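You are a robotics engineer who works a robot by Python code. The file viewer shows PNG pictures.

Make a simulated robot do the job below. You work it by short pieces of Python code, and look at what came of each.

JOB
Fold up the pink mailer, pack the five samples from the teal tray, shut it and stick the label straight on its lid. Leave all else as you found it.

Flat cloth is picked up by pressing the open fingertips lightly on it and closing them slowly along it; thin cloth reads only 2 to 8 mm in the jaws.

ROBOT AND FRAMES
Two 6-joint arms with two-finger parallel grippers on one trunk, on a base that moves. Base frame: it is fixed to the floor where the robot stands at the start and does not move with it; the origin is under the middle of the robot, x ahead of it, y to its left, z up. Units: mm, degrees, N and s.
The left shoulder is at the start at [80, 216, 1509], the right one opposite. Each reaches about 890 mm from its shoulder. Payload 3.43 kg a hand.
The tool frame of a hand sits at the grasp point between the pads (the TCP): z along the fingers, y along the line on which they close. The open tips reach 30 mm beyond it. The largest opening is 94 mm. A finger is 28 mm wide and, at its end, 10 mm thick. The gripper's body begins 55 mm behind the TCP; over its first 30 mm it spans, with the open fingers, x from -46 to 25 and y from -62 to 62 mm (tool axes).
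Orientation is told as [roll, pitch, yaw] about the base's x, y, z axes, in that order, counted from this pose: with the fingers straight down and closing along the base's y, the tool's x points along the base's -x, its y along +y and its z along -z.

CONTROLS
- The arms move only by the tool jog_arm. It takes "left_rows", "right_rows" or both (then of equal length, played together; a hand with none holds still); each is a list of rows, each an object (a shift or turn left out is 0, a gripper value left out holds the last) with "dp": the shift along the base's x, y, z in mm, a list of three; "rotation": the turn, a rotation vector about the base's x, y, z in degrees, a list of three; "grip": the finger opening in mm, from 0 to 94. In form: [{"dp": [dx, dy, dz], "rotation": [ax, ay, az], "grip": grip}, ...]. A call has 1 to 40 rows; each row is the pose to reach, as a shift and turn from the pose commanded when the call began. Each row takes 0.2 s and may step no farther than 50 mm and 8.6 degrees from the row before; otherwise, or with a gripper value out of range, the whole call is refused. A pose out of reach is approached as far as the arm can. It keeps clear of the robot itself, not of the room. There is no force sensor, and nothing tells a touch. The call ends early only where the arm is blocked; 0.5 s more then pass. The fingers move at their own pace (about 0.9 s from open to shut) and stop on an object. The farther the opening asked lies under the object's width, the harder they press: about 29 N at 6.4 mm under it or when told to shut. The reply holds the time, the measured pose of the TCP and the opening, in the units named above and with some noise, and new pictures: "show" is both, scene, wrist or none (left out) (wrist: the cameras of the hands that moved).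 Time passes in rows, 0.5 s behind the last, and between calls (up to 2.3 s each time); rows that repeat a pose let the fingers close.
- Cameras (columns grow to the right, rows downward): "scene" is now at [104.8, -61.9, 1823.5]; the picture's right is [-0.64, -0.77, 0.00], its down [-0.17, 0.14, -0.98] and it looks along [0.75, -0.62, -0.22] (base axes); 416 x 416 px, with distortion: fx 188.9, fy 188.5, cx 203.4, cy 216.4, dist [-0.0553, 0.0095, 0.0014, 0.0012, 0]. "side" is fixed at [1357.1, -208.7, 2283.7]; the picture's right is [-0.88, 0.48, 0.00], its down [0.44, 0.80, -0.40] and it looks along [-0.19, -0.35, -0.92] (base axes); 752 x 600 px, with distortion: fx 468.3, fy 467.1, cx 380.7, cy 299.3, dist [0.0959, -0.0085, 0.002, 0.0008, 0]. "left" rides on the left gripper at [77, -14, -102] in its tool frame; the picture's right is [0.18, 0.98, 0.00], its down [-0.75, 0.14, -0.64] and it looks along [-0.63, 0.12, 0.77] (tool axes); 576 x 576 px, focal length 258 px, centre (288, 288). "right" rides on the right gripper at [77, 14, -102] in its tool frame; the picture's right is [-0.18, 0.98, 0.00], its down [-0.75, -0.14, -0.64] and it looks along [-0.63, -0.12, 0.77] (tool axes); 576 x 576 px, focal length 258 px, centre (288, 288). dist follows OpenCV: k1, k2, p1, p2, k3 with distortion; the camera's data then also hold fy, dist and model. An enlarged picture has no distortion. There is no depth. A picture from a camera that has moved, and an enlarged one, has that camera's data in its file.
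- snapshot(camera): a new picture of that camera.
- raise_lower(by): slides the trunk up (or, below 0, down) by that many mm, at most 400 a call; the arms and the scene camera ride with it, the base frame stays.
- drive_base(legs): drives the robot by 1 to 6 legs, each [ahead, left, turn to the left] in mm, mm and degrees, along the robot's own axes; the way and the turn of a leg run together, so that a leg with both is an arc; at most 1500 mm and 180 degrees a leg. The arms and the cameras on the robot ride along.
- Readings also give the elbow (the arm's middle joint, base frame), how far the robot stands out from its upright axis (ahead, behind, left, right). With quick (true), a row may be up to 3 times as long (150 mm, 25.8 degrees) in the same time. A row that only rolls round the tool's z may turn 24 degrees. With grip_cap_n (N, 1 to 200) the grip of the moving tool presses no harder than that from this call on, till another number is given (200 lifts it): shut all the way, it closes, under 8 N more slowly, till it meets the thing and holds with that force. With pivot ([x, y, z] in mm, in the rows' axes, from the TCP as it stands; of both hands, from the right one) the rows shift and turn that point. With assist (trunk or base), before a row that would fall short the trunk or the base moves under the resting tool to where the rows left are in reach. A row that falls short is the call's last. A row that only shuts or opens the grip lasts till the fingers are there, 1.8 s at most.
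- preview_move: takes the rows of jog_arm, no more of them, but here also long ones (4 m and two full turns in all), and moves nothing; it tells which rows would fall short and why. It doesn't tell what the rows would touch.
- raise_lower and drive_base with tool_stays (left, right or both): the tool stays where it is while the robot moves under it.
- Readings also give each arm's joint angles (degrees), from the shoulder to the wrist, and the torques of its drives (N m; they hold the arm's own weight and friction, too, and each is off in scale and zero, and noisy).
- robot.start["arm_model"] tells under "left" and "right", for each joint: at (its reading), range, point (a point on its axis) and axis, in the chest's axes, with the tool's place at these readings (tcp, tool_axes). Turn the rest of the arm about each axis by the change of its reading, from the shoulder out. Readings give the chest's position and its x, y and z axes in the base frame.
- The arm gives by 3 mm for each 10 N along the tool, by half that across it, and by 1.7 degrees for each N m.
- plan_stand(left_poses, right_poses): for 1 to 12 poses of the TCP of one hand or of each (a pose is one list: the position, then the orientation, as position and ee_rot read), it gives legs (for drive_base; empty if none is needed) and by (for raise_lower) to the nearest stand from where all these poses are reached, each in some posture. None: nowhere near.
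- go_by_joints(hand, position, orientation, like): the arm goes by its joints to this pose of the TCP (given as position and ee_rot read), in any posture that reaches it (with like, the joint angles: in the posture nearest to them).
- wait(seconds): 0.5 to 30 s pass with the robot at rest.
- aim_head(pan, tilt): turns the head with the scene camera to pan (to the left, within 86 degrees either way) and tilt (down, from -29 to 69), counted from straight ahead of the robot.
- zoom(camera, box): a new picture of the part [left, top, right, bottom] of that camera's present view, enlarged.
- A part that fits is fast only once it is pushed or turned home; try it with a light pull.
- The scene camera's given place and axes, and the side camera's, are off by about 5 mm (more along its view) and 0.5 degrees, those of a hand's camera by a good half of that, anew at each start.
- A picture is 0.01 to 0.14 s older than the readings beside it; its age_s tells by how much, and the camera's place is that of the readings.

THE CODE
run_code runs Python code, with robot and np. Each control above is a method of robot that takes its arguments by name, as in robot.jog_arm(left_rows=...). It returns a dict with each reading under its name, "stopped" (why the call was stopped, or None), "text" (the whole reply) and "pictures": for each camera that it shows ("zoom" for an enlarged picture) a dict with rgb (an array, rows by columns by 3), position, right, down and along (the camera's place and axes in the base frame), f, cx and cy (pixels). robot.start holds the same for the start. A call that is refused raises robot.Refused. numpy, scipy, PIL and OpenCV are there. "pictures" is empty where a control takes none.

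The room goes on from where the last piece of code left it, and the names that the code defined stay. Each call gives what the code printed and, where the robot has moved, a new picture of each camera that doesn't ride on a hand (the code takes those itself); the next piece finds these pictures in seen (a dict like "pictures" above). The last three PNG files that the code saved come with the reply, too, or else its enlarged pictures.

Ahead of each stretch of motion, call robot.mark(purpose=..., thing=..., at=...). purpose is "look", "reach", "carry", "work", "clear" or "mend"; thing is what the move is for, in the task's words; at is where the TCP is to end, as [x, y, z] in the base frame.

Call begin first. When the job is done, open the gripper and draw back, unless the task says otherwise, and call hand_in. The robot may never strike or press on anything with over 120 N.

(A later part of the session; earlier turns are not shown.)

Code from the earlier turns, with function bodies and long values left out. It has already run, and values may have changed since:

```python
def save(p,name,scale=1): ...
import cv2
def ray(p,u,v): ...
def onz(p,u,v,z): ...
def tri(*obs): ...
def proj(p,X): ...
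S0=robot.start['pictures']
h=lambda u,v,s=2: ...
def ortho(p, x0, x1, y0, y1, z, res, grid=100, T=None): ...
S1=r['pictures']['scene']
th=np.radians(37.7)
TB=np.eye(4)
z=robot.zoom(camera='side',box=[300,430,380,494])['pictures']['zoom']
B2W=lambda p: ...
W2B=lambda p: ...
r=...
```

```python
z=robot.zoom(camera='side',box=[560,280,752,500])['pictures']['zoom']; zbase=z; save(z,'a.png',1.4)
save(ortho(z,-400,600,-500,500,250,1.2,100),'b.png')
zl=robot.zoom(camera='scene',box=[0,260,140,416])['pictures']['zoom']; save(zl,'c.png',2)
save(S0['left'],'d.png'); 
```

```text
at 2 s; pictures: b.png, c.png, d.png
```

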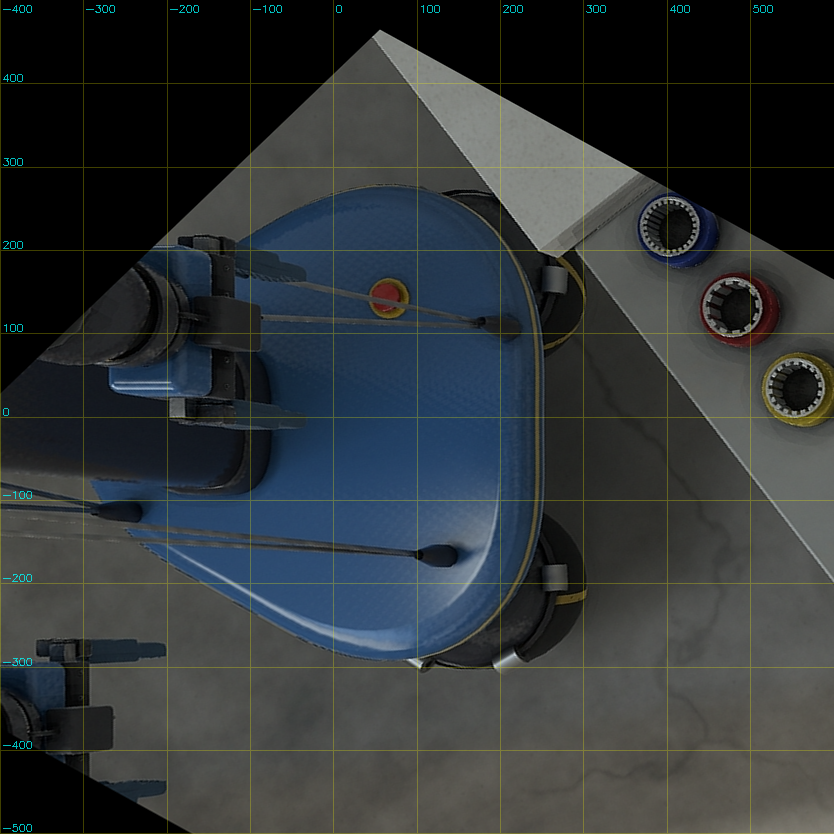

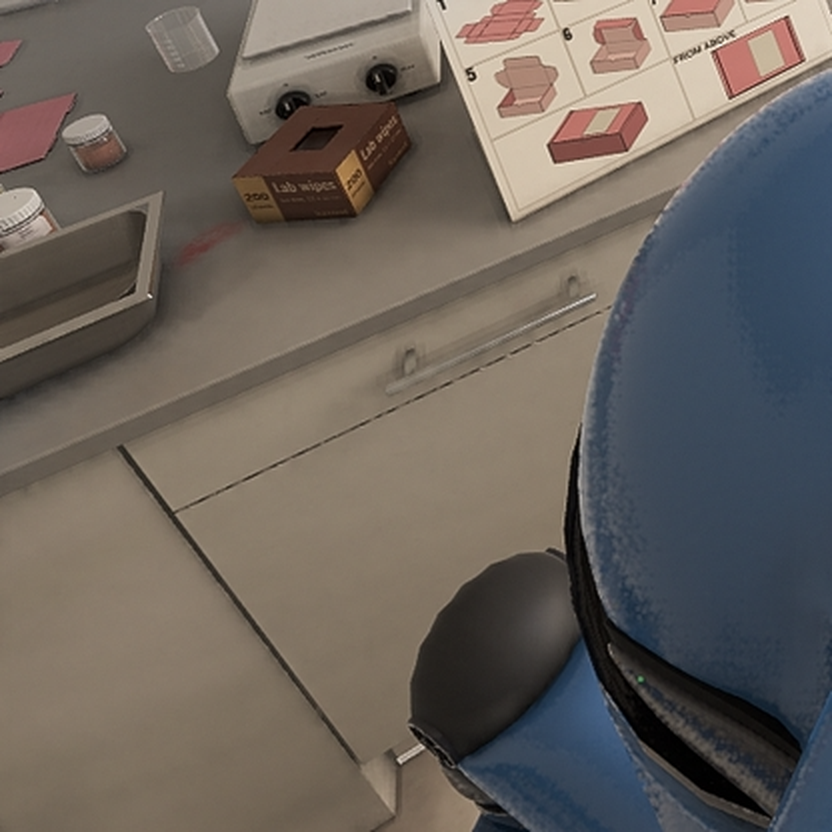

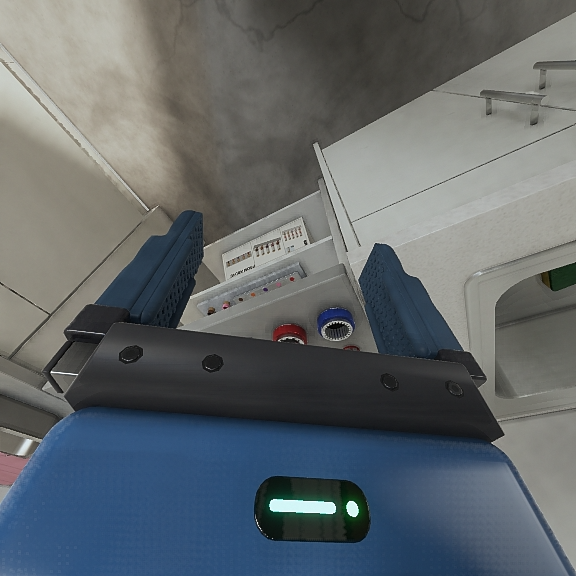

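```python
save(robot.snapshot(camera='left')['pictures']['left'],'a.png',1.5)
save(robot.snapshot(camera='right')['pictures']['right'],'b.png',1.5)
save(robot.zoom(camera='side',box=[630,225,752,335])['pictures']['zoom'],'c.png',1.3)
```

```text
at 2 s; pictures: a.png, b.png, c.png
```

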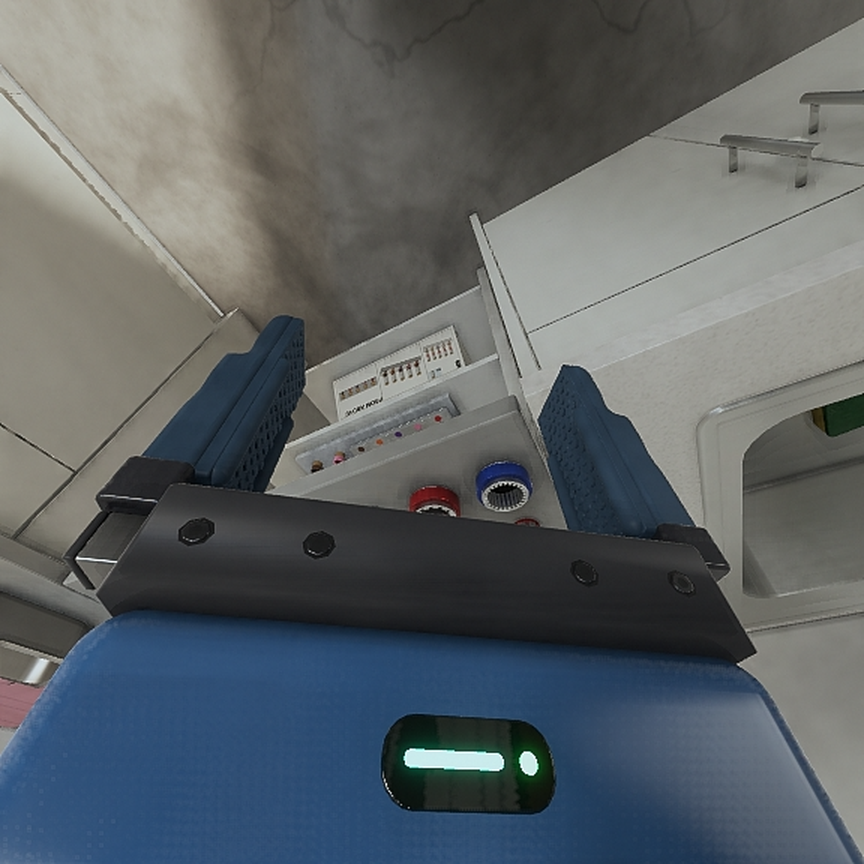

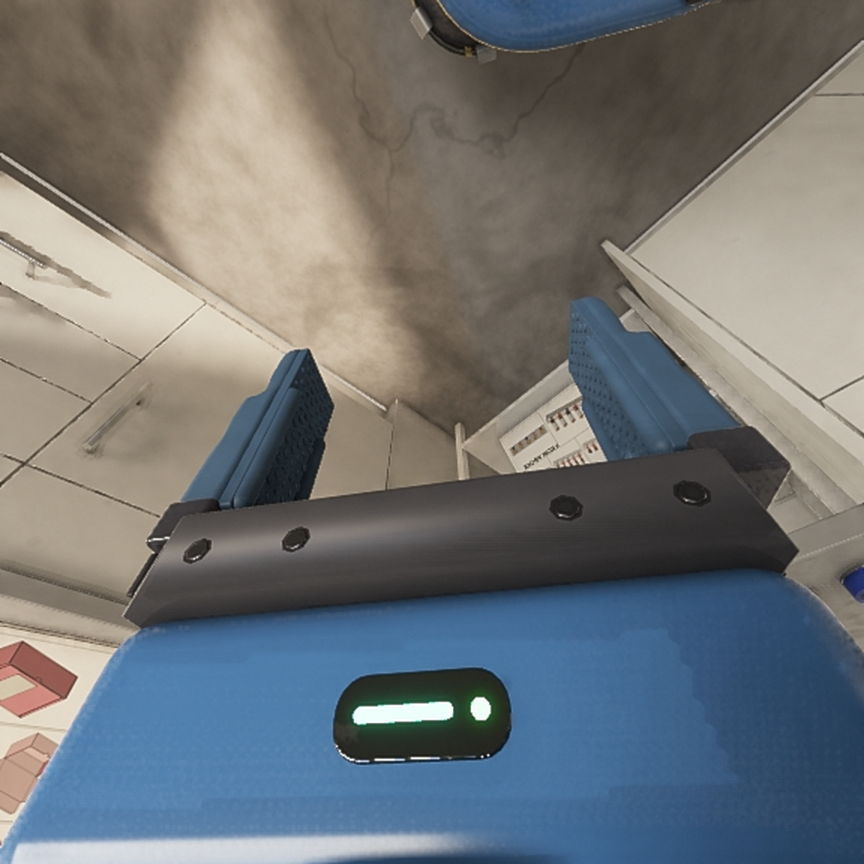

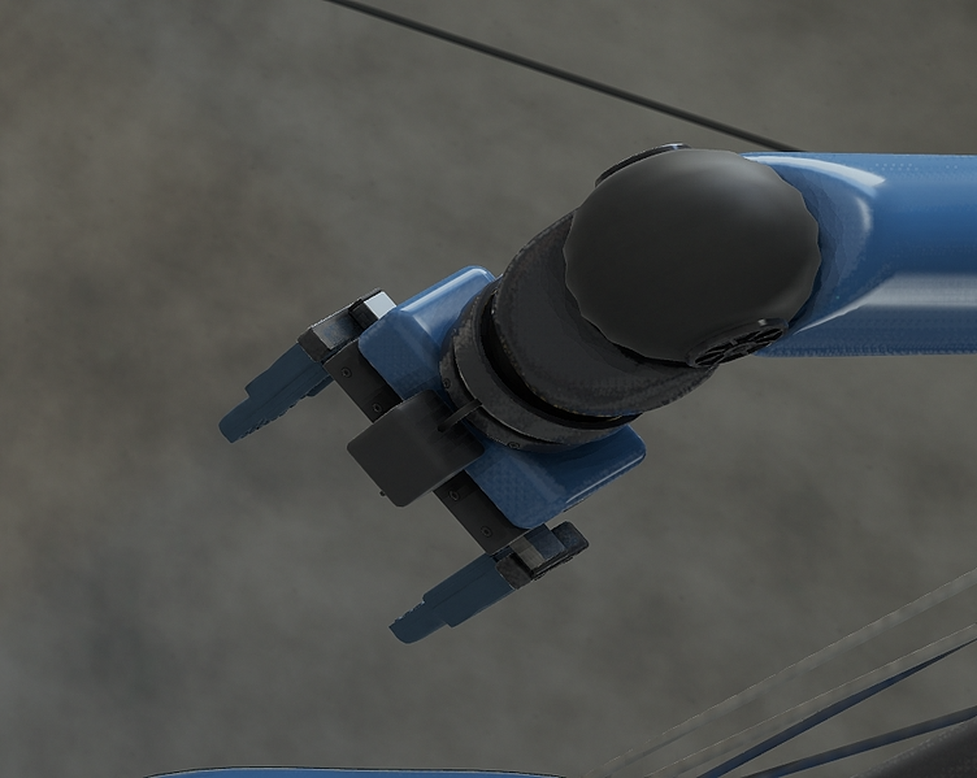

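```python
import time
z=robot.zoom(camera='scene',box=[160,180,300,300])['pictures']['zoom']; zR1=z; save(z,'a.png',2.2)
z=robot.zoom(camera='scene',box=[280,180,416,316])['pictures']['zoom']; zR2=z; save(z,'b.png',2.2)
robot.mark(purpose='look',thing='free worktop for the mailer',at=[508.7,-29.1,1091])
r=robot.aim_head(pan=70,tilt=18)
S2=r['pictures']['scene']; save(S2,'c.png',2.5)
```

```text
at 4 s; pictures: scene, side, a.png, b.png, c.png
```

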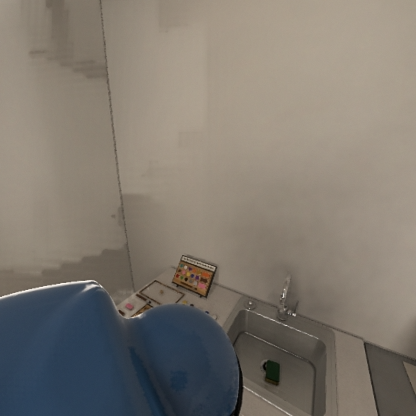

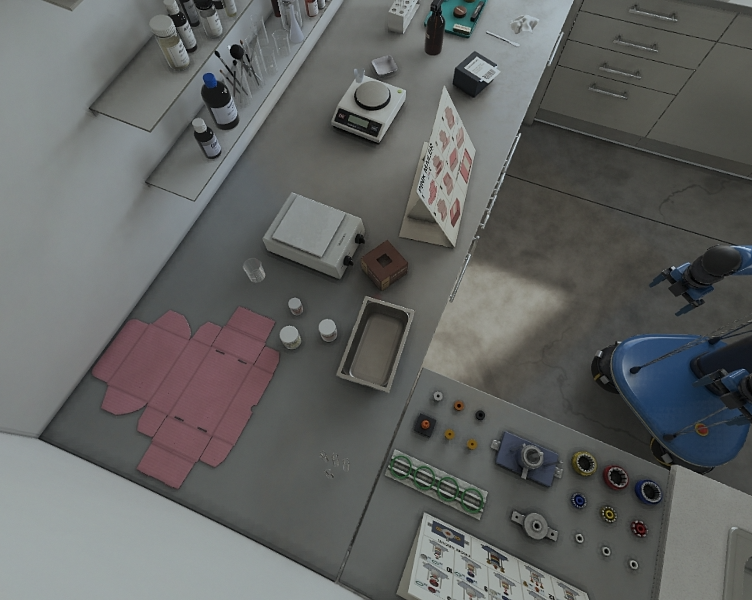

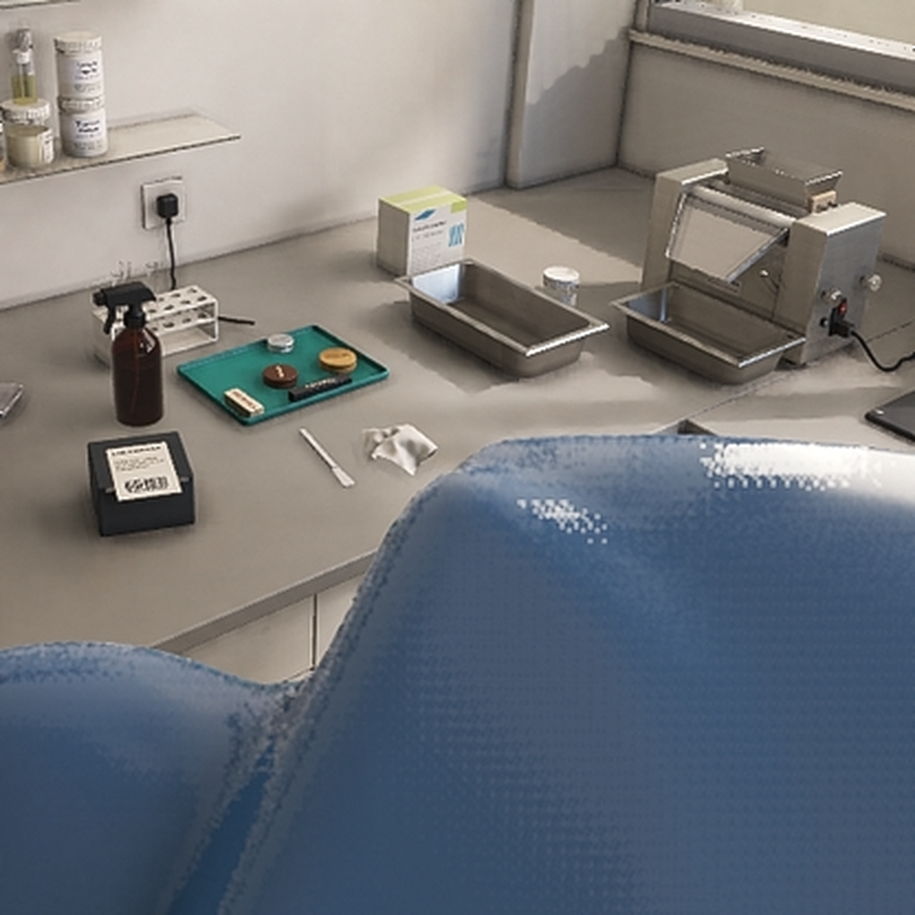

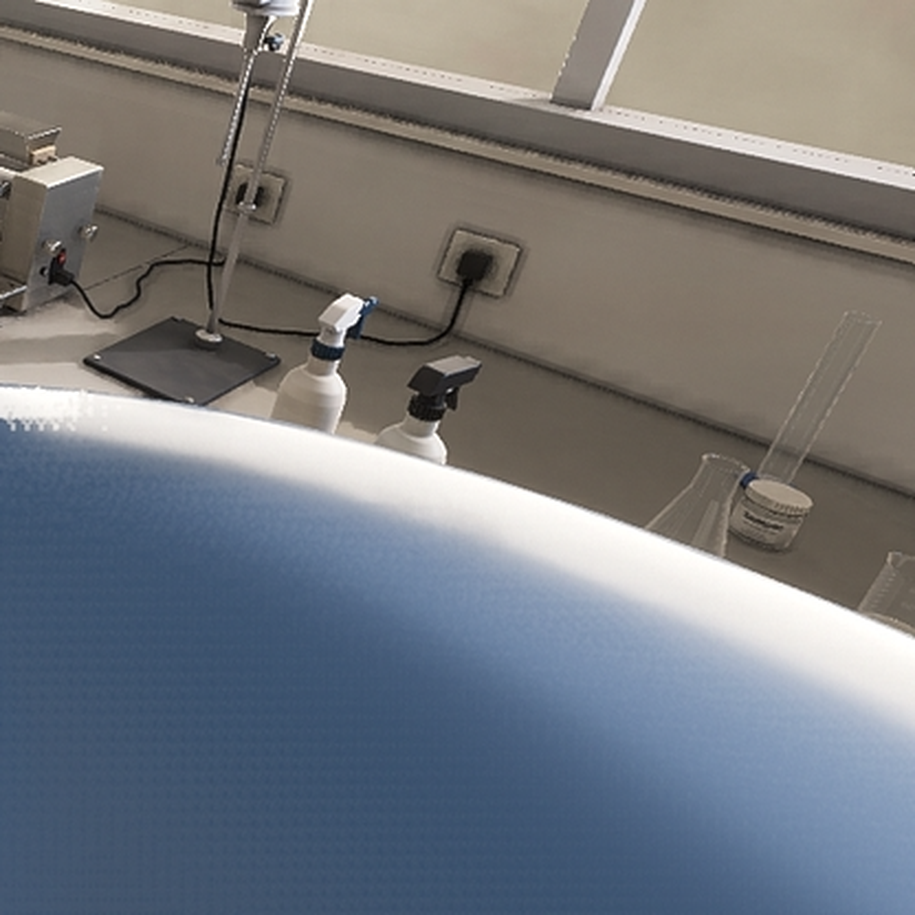

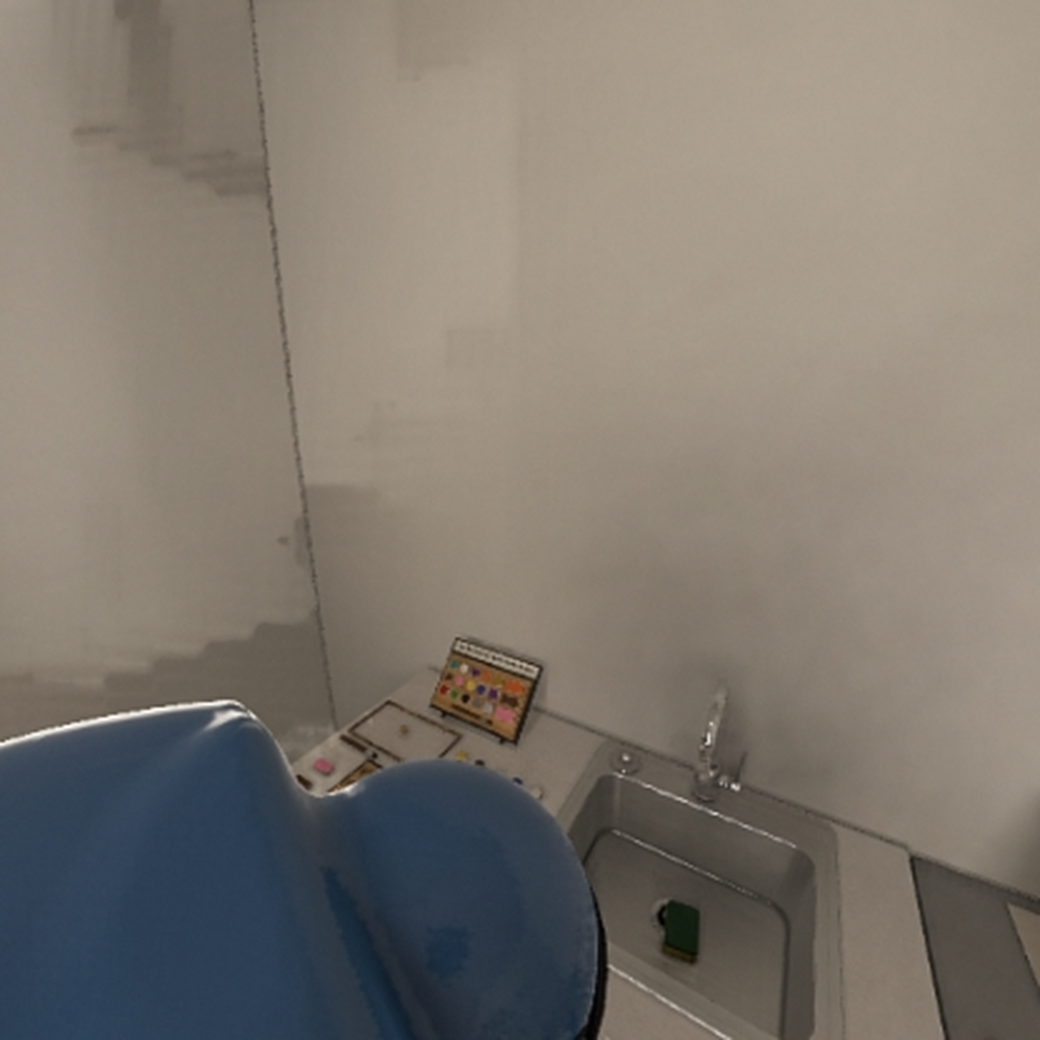

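```python
def zoomat(cam,P,half,ref=None):
    # enlarged picture round world point P ; half = half width in mm
    p=robot.snapshot(camera=cam)['pictures'][cam] if ref is None else ref
    uv=proj(p,P)[0]; d=(np.array(P)-p['position'])@p['along']; r=half*p['f']/d
    H,W=p['rgb'].shape[:2]; ry=r*H/W
    cx=np.clip(uv[0],r,W-r); cy=np.clip(uv[1],ry,H-ry)
    box=[int(max(0,cx-r)),int(max(0,cy-ry)),int(min(W,cx+r)),int(min(H,cy+ry))]
    return robot.zoom(camera=cam,box=box)['pictures']['zoom']
def gam(im,g=0.6): 
    im=im['rgb'] if isinstance(im,dict) else im
    return (255*(np.asarray(im)/255.)**g).astype(np.uint8)
tiles=[]
for c in [(-960,1520),(-740,1520),(-960,1800),(-740,1800)]:
    tiles.append(zoomat('side',B2W([c[0],c[1],915]),260,S0['side']))
ims=[ortho(t,-1160,-560,1400,1950,915,0.5,0,TB) for t in tiles]
acc=np.zeros_like(ims[0],float);n=np.zeros(ims[0].shape[:2])
for i in ims:
    m=cv2.erode((i.sum(2)>0).astype(np.uint8),np.ones((7,7)))>0; acc[m]+=i[m]; n+=m
blank_ortho=(acc/np.maximum(n,1)[...,None]).astype(np.uint8)
save(gam(blank_ortho),'a.png')
```

```text
at 4 s; pictures: a.png
```

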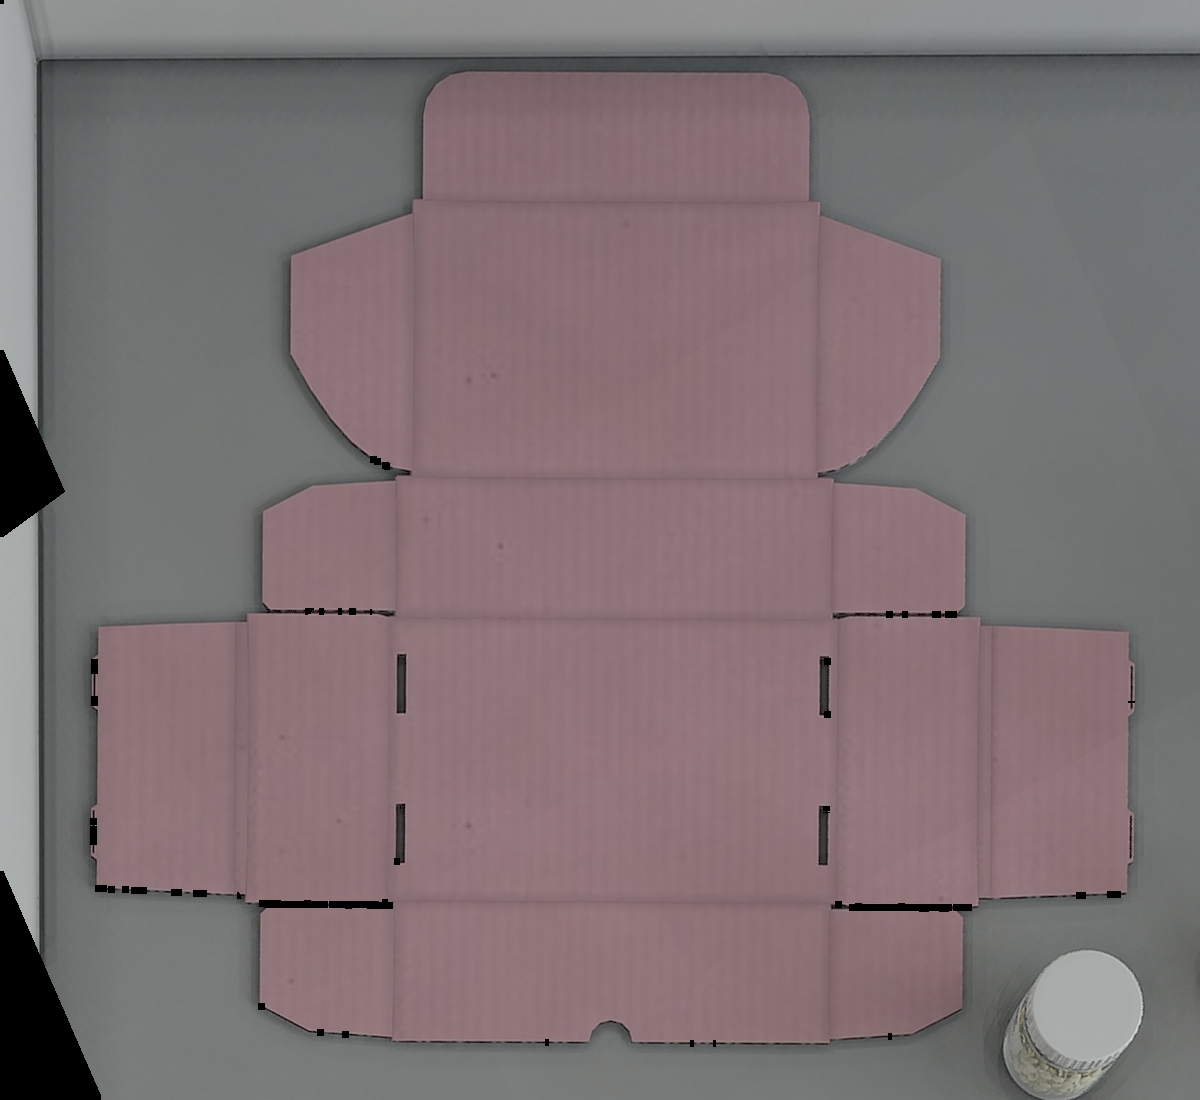

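```python
a=robot.zoom(camera='left',box=[130,195,230,295])['pictures']['zoom']; 
b=robot.zoom(camera='left',box=[345,230,445,330])['pictures']['zoom']
c=robot.zoom(camera='right',box=[150,220,250,320])['pictures']['zoom']
d=robot.zoom(camera='right',box=[365,185,465,285])['pictures']['zoom']
FT=dict(a=a,b=b,c=c,d=d)
save(np.vstack([np.hstack([gam(a),gam(b)]),np.hstack([gam(c),gam(d)])]),'a.png')
e=robot.zoom(camera='side',box=[640,260,720,324])['pictures']['zoom']; save(gam(e),'b.png',1.5)
f=zoomat('side',B2W([-800,1430,915]),100,S0['side']); save(gam(f),'c.png',1.3)
```

```text
at 4 s; pictures: a.png, b.png, c.png
```

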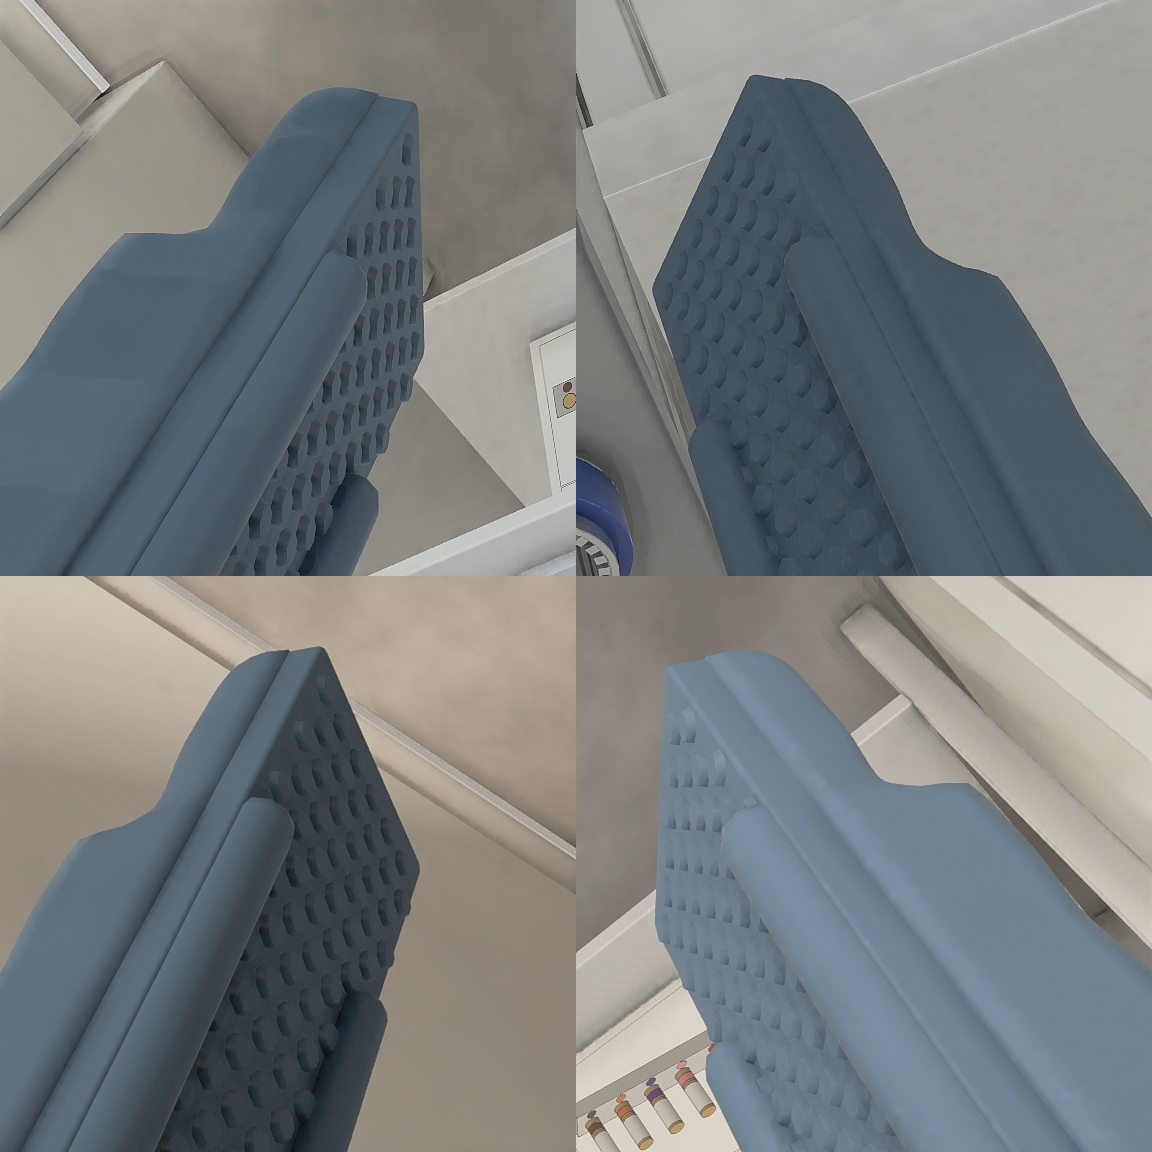

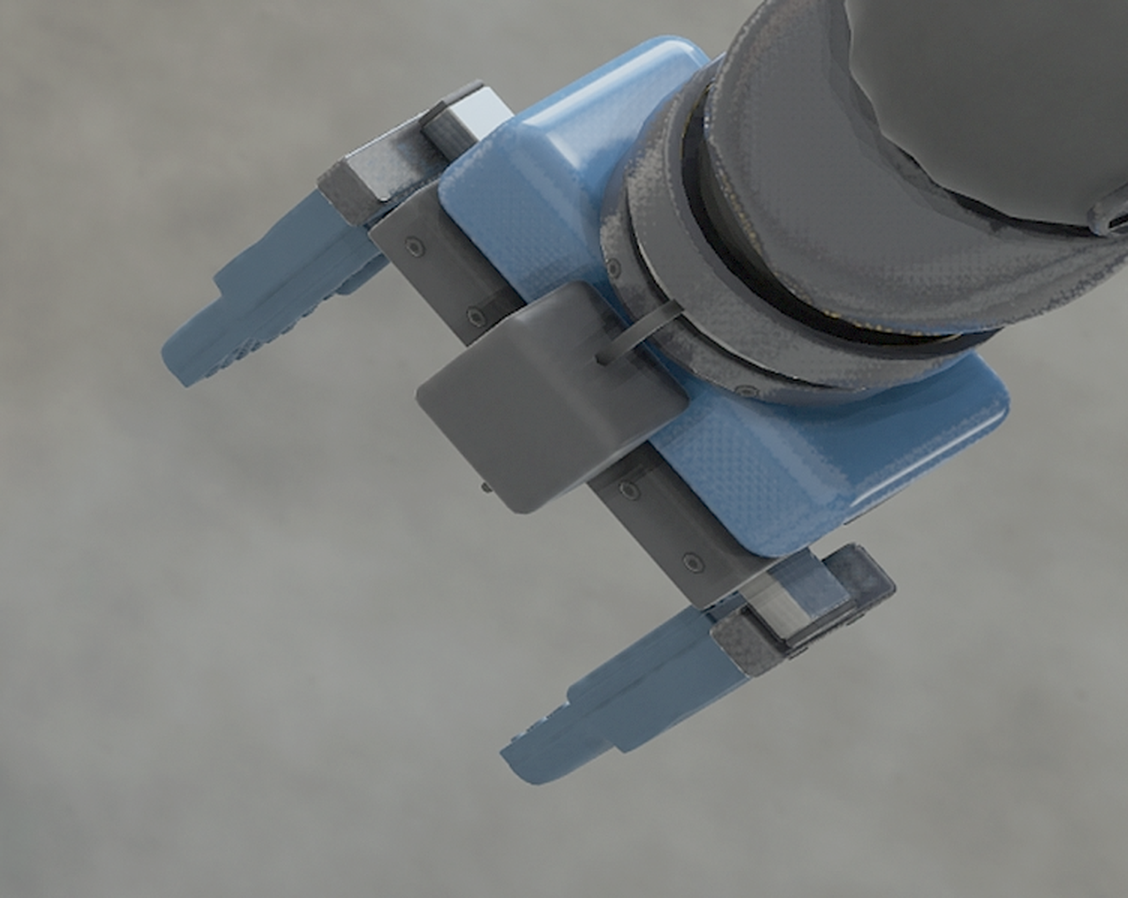

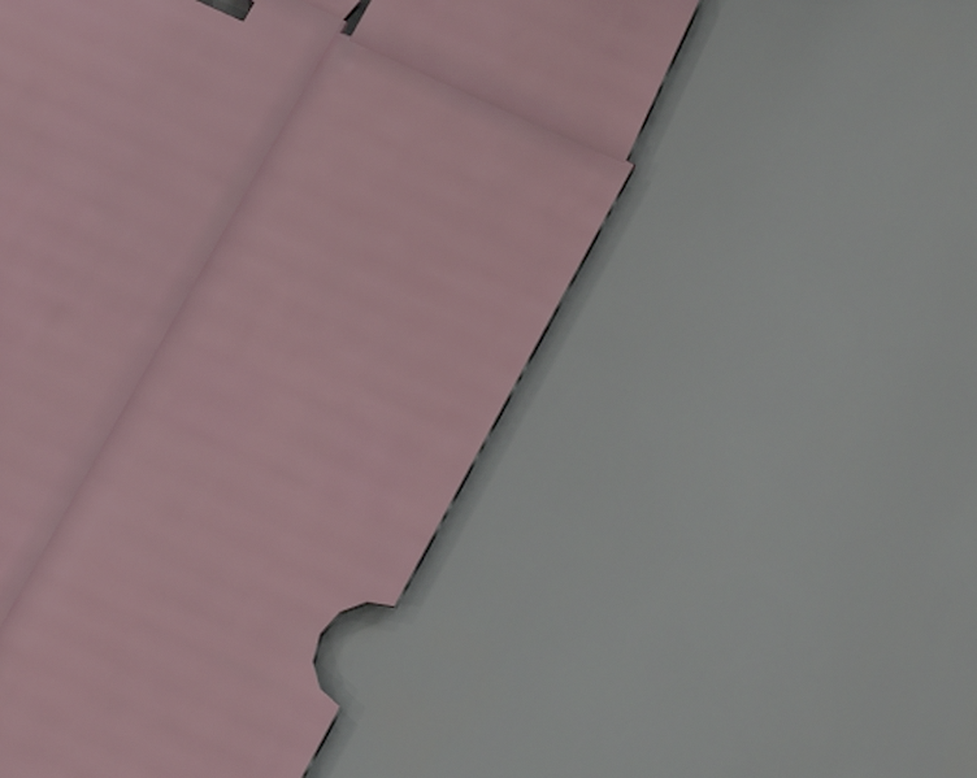

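```python
from scipy.spatial.transform import Rotation as Rot, Slerp
from scipy.optimize import least_squares
R0=np.diag([-1.,1,-1]); RB=TB[:3,:3]
def rpy2R(e): return Rot.from_euler('xyz',e,degrees=True).as_matrix()@R0
def R2rpy(R): return Rot.from_matrix(R@R0).as_euler('xyz',degrees=True)
def rv(v): return Rot.from_rotvec(np.array(v,float),degrees=True).as_matrix()
AM=robot.start['arm_model']
def fk(hand,q,full=False):
    m=AM[hand];R=np.eye(3);t=np.zeros(3);pts=[]
    for i in range(7):
        p=np.array(m['point'][i]);a=np.array(m['axis'][i]);pts.append(R@p+t)
        if i==2: continue
        Ri=rv(a/np.linalg.norm(a)*(q[i]-m['at'][i])); t=R@(p-Ri@p)+t; R=R@Ri
    P=R@np.array(m['tcp'])+t; U,_,Vt=np.linalg.svd(np.array(m['tool_axes']).T); Rt=R@U@Vt
    return (P,Rt,pts) if full else (P,Rt)
IDX=[0,1,3,4,5,6]
def ik(hand,P,R,q0):
    rg=np.array(AM[hand]['range'])[IDX].copy(); rg[2,0]=14
    def f(x):
        q=np.zeros(7);q[IDX]=x;p,r=fk(hand,q)
        return np.r_[p-P,Rot.from_matrix(r@R.T).as_rotvec()*300]
    s=least_squares(f,np.clip(np.array(q0,float)[IDX],rg[:,0]+.01,rg[:,1]-.01),bounds=(rg[:,0],rg[:,1]),max_nfev=60,xtol=1e-5)
    q=np.zeros(7);q[IDX]=s.x
    return q,float(np.linalg.norm(s.fun))
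def chestB(x,y,head,z):
    # head: degrees to the left of bench +Y
    return np.array([x,y,z],float),rv([0,0,90+head])
def ikB(hand,P,R,ch,q0):
    c,Rc=ch; return ik(hand,Rc.T@(np.array(P,float)-c),Rc.T@R,q0)
def ori(z,x):
    z=np.array(z,float);z/=np.linalg.norm(z);x=np.array(x,float);x-=z*(x@z);x/=np.linalg.norm(x)
    return np.stack([x,np.cross(z,x),z],1)
rr=robot.zoom(camera='right',box=[255,0,485,120])['pictures']['zoom']; save(gam(rr),'a.png',1.6); 
save(gam(zbase),'b.png',1.5)
r2=robot.zoom(camera='right',box=[180,130,460,340])['pictures']['zoom']; save(gam(r2),'c.png',1.8)
print(rr['rgb'].shape,zbase['rgb'].shape,r2['rgb'].shape)
```

```text
(576, 576, 3) (599, 752, 3) (576, 576, 3)
at 4 s; pictures: a.png, b.png, c.png
```

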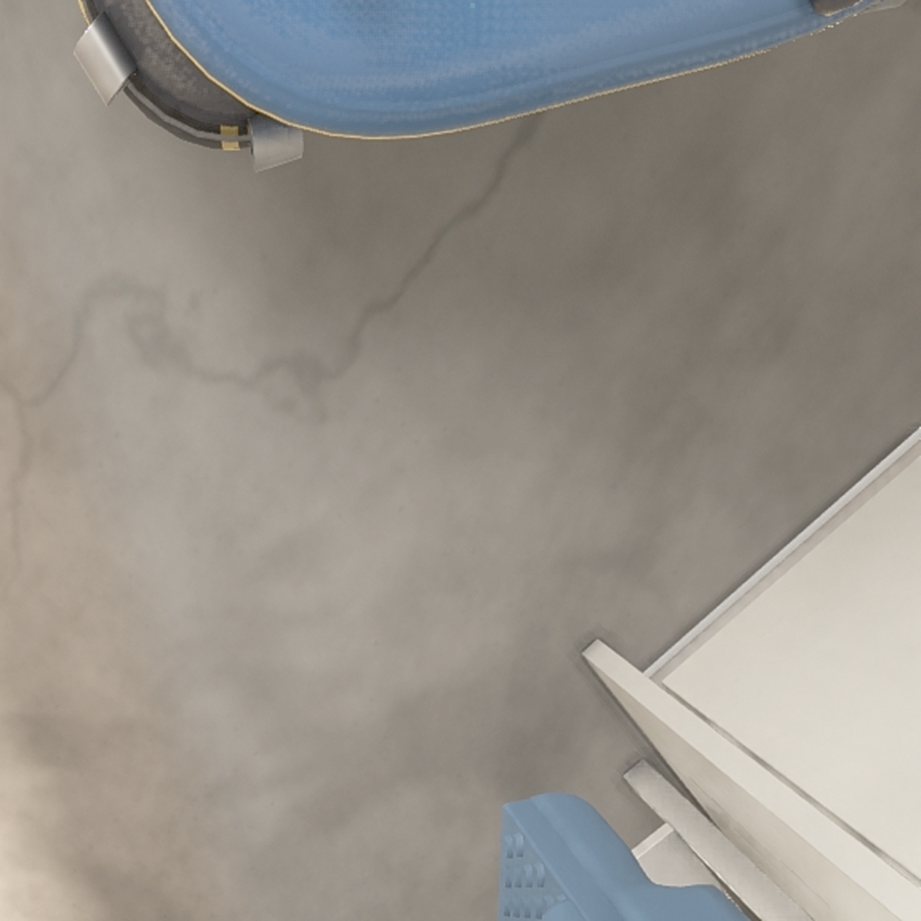

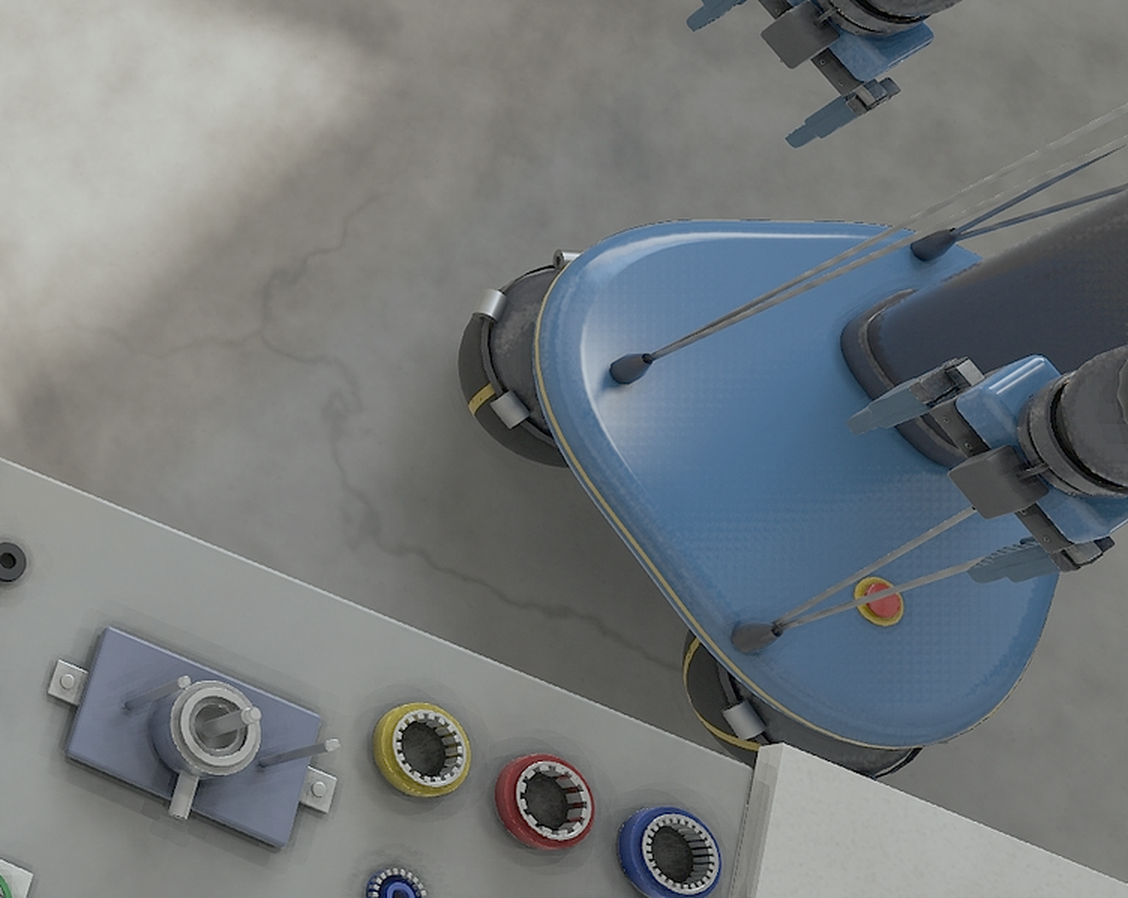

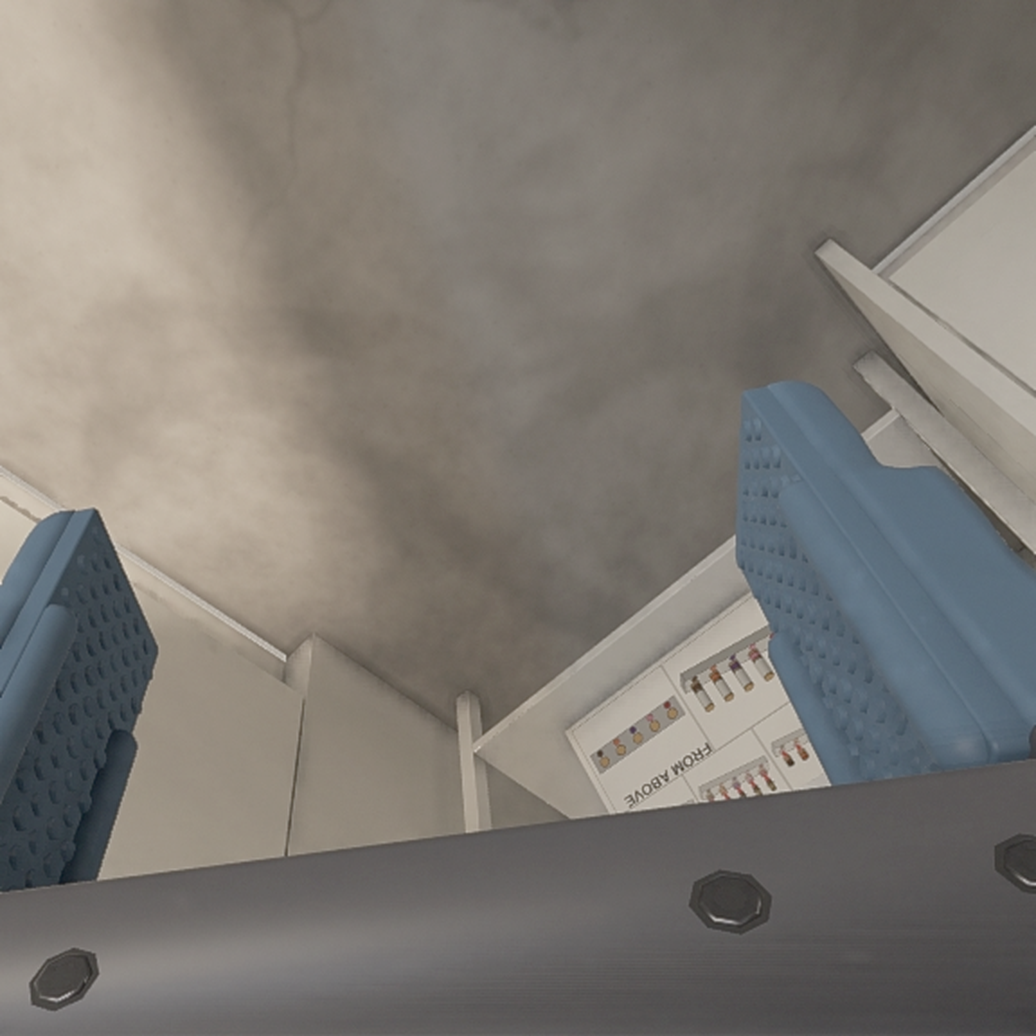

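```python
for a,b in [((105,62),(489,303)),((277,145),(510,408)),((230,138),(484,395))]:
    print('clip',tri((rr,*h(*a,1.6)),(zbase,*h(*b,1.5))))
for n,a in [('sink corner',(815,250)),('leg near',(853,365)),('leg far',(470,692)),('filler',(315,634))]:
    print(n,W2B(onz(r2,*h(*a,1.8),0)))
for zz in (150,200,250):
    print('shelf',zz,W2B(onz(r2,*h(476,742,1.8),zz)),W2B(onz(r2,*h(893,410,1.8),zz)))
for zz in (200,250,280):
    print('trim',zz,[onz(rr,*h(*a,1.6),zz)[:2] for a in [(150,5),(215,80),(350,137),(600,95),(800,40)]])
    print('trimS',zz,[onz(zbase,*h(*a,1.5),zz)[:2] for a in [(690,219),(580,255),(535,345),(565,460),(690,630),(790,720),(900,748),(1000,700),(1057,580),(880,224)]])
```

```text
clip (array([ 161. , -292.4,  164.3]), [6.1, 6.1])
clip (array([ 219.6, -188.1,  169.1]), [5.1, 5.1])
clip (array([ 207. , -213.6,  115.4]), [5.0, 5.0])
sink corner [-556.8  304.7    0. ]
leg near [-697.9  344.8    0. ]
leg far [-706.2  988.4    0. ]
filler [-468.6 1059.4    0. ]
shelf 150 [-682.4  964.5  150. ] [-681.4  349.3  150. ]
shelf 200 [-648.9  935.   200. ] [-648.   351.6  200. ]
shelf 250 [-615.5  905.4  250. ] [-614.6  354.   250. ]
trim 200 [array([ 146.4, -255.4]), array([ 184.5, -221.4]), array([ 225., -141.]), array([234.7,  12.2]), array([232.7, 128.8])]
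trimS 200 [array([ -78.7, -265.4]), array([  57.4, -291.9]), array([ 168.5, -235.1]), array([ 222.7, -120.6]), array([225.5,  79.2]), array([196.9, 196.2]), array([118.6, 270. ]), array([ -3.7, 284.4]), array([-143.6,  224.6]), array([-261.3, -158.2])]
trim 250 [array([ 153.3, -257.2]), array([ 189.3, -225.1]), array([ 227.6, -149.1]), array([236.7,  -4.3]), array([234.8, 105.9])]
trimS 250 [array([ -44.3, -264.1]), array([  88.5, -289.9]), array([ 197. , -234.5]), array([ 249.9, -122.7]), array([252.6,  72.3]), array([224.7, 186.4]), array([148.3, 258.5]), array([ 29. , 272.6]), array([-107.6,  214.2]), array([-222.5, -159.4])]
trim 280 [array([ 157.4, -258.3]), array([ 192.1, -227.4]), array([ 229.1, -154. ]), array([237.9, -14.2]), array([236. ,  92.1])]
trimS 280 [array([ -23.6, -263.3]), array([ 107.3, -288.7]), array([ 214.1, -234.1]), array([ 266.2, -124. ]), array([268.9,  68.2]), array([241.4, 180.6]), array([166.1, 251.7]), array([ 48.6, 265.5]), array([-86., 208.]), array([-199.2, -160.1])]
at 4 s; pictures: none, as the robot has not moved
```

```python
from scipy.ndimage import gaussian_filter1d
LAST=dict(robot.start); CMD={}; GR={'left':94.,'right':94.}
def upd(r):
    for k,v in r.items():
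        if k not in('pictures','text'): LAST[k]=v
    return r
def meas(hd): return W2B(LAST[hd+'_position']),RB.T@rpy2R(LAST[hd+'_ee_rot'])
def sync(*hs):
    for hd in hs or ('left','right'): CMD[hd]=meas(hd)
sync()
def chest_now():
    return W2B(LAST['chest position']),RB.T@np.array(LAST['chest axes']).T
def status():
    c,Rc=chest_now(); print('t',LAST['time_s'],'chest',c,'head',round(np.degrees(np.arctan2(Rc[1,0],Rc[0,0]))-90,2))
    for hd in ('left','right'):
        P,R=meas(hd); e=Rot.from_matrix(R@CMD[hd][1].T).as_rotvec(degrees=True)
        print(hd,'P',P,'err',P-CMD[hd][0],'rerr',e,'z',np.round(R[:,2],2).tolist(),'x',np.round(R[:,0],2).tolist(),'gap',LAST[hd+'_finger_gap'],'q',np.round(LAST[hd+'_joint angles']).tolist(),'tq',list(np.round(LAST[hd+'_joint torques'],2).tolist()))
def path(hd,wps,v=40,w=7,smooth=0,start=None):
    # wps: list of (P,R,grip[,v]) in bench frame, None holds the last
    P,R,g=(*CMD[hd],GR[hd]) if start is None else start
    T=[0];Ps=[np.array(P,float)];Rs=[R];Gs=[g]
    for wp in wps:
        p=Ps[-1] if wp[0] is None else np.array(wp[0],float); r=Rs[-1] if wp[1] is None else wp[1]; gg=Gs[-1] if len(wp)<3 or wp[2] is None else wp[2]
        vv=wp[3] if len(wp)>3 else v
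        dt=max(np.linalg.norm(p-Ps[-1])/vv,np.degrees(Rot.from_matrix(r@Rs[-1].T).magnitude())/w,abs(gg-Gs[-1])/30,1e-3)
        T.append(T[-1]+dt);Ps.append(p);Rs.append(r);Gs.append(gg)
    n=max(1,int(np.ceil(T[-1]-1e-6))); T=np.array(T); K=10
    t=np.linspace(0,T[-1],n*K+1); t[-1]=T[-1]
    Pd=np.stack([np.interp(t,T,np.array(Ps)[:,i]) for i in range(3)],1); Gd=np.interp(t,T,Gs)
    Q=Slerp(T,Rot.from_matrix(np.array(Rs)))(t).as_quat()
    for i in range(1,len(Q)):
        if Q[i]@Q[i-1]<0: Q[i]*=-1
    if smooth:
        def sm(A):
            m=min(len(A)-1,int(4*smooth*K)); E=np.vstack([2*A[0]-A[m:0:-1],A,2*A[-1]-A[-2:-m-2:-1]])
            return gaussian_filter1d(E,smooth*K,axis=0)[m:m+len(A)]
        Pe,Qe=Pd[-1].copy(),Q[-1].copy(); Pd=sm(Pd);Q=sm(Q);Pd[-1]=Pe;Q[-1]=Qe
    return [(Pd[i],Rot.from_quat(Q[i]).as_matrix(),float(Gd[i])) for i in range(K,n*K+1,K)]
def torows(hd,rows):
    P0,Rr=CMD[hd]
    return [dict(dp=B2W(p-P0).tolist(),rotation=(RB@Rot.from_matrix(r@Rr.T).as_rotvec(degrees=True)).tolist(),grip=float(np.clip(g,0,94))) for p,r,g in rows]
def check(hd,rows,ch=None,q=None,verbose=True):
    ch=chest_now() if ch is None else ch; q=np.array(LAST[hd+'_joint angles']) if q is None else q
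    out=[];worst=0;jump=0
    for p,r,g in rows:
        q2,e=ikB(hd,p,r,ch,q); jump=max(jump,np.abs(q2-q).max()); q=q2; worst=max(worst,e); out.append(q)
    out=np.array(out)
    if verbose: print(hd,'n',len(rows),'ikerr %.1f jump %.0f'%(worst,jump),'min',out.min(0).round(),'max',out.max(0).round(),'end',q.round())
    return out,worst
def go(L=None,R=None,show='none',quiet=False,**kw):
    d={k:list(v) for k,v in(('left',L),('right',R)) if v}
    n=max(len(v) for v in d.values())
    for k in d: d[k]+= [d[k][-1]]*(n-len(d[k]))
    nch=int(np.ceil(n/40)); m=int(np.ceil(n/nch))
    for i in range(0,n,m):
        a={k+'_rows':torows(k,v[i:i+m]) for k,v in d.items()}
        r=upd(robot.jog_arm(**a,show=show if i+m>=n else 'none',**kw))
        for k,v in d.items():
            p,rr_,g=v[i:i+m][-1]; CMD[k]=(np.array(p),rr_); GR[k]=g
        if r['stopped']:
            print('STOPPED',r['stopped']); print(r['text']); status(); sync(*d.keys()); return r
    if not quiet: status()
    return r
def mark(purpose,thing,at): robot.mark(purpose=purpose,thing=thing,at=[float(x) for x in B2W(at)])
def leg_to(x,y,head,frm=None):
    c,Rc=chest_now() if frm is None else frm
    h0=np.arctan2(Rc[1,0],Rc[0,0]); t=(np.radians(head+90)-h0+np.pi)%(2*np.pi)-np.pi
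    d=Rc[:2,:2].T@(np.array([x,y])-c[:2])
    V=np.eye(2) if abs(t)<1e-4 else np.array([[np.sin(t),-(1-np.cos(t))],[1-np.cos(t),np.sin(t)]])/t
    a=np.linalg.solve(V,d); return [float(a[0]),float(a[1]),float(np.degrees(t))]
status()
Rv=ori([0,0,-1],[1,0,0])   # vertical, closing along Y, camera to +X
for zc in (1200,1250,1300,1350):
    print(zc,ikB('left',[-800,1461,944],rv([2.5,0,0])@Rv,chestB(-320,705,-37,zc),[67,70,0,40,0,-100,57]))
# travel pose in the robot frame
c,Rc=chest_now(); cf,Rf=chestB(-320,705,-37,1509)
Rt=rv(np.array([0.866,0.5,0])*25)@Rv
Pt=np.array([-640,1240,1170.])
Ptr=c+Rc@Rf.T@(Pt-cf); Rtr=Rc@Rf.T@Rt
rowsL=path('left',[(c+Rc@np.array([480,330,-365]),Slerp([0,1],Rot.from_matrix([CMD['left'][1],Rtr]))(0.5).as_matrix(),None),(Ptr,Rtr,70)],v=45,w=8,smooth=1.5)
check('left',rowsL); print(Ptr)
print(robot.preview_move(left_rows=torows('left',rowsL))['text'])
print(leg_to(-90,500,-37))
```

```text
t 0.0 chest [  -0.2    0.1 1508.8] head 52.3
left P [-384.7  334.1 1091. ] err [0. 0. 0.] rerr [0. 0. 0.] z [0.0, 0.0, -1.0] x [0.79, -0.61, 0.0] gap 93.9 q [-30.0, 26.0, 0.0, 89.0, 0.0, -114.0, 30.0] tq [0.37, 11.25, 0.02, 6.4, 0.03, -0.05, 0.05]
right P [ -89.5  453.  1010.9] err [0. 0. 0.] rerr [0. 0. 0.] z [-0.0, 0.0, -1.0] x [0.79, -0.61, -0.0] gap 94.1 q [18.0, -11.0, 0.0, 120.0, 0.0, -109.0, -18.0] tq [0.43, 5.9, 0.39, 9.65, 0.05, 0.03, 0.07]
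1200 (array([  69.7,   65.5,    0. ,   43. ,    1.4, -106.3,   57.7]), 2.686580977105023e-13)
1250 (array([  69.7,   63. ,    0. ,   39.1,    1.4, -100. ,   57.5]), 2.7278530905856407e-10)
1300 (array([ 69.7,  62.6,   0. ,  30.9,   1.3, -91.4,  57.3]), 7.692840278041043e-11)
1350 (array([ 69.7,  66.4,   0. ,  14. ,   1.4, -77.9,  57. ]), 3.494563472380743)
left n 17 ikerr 17.1 jump 7 min [ -26.    1.    0.   96.   -6. -115.   33.] max [  67.   21.    0.  135.   -0. -112.   60.] end [  67.    4.    0.  133.   -0. -112.   60.]
[-539.  -313.4 1169.8]
left hand would fall short: row 1, 2, 3, 4, 5, 6, 7, 8, 9, 10, 11, 12 (row 1: joint 5 at its end (1 is at the shoulder); short by 22.0 mm and 4.0 degrees; another posture of the arm reaches the last pose; with assist the robot looks for a place from which the rows are in reach)
[562.6310352882896, 24.947222631213542, -89.30000000000001]
at 4 s; pictures: scene, side
```

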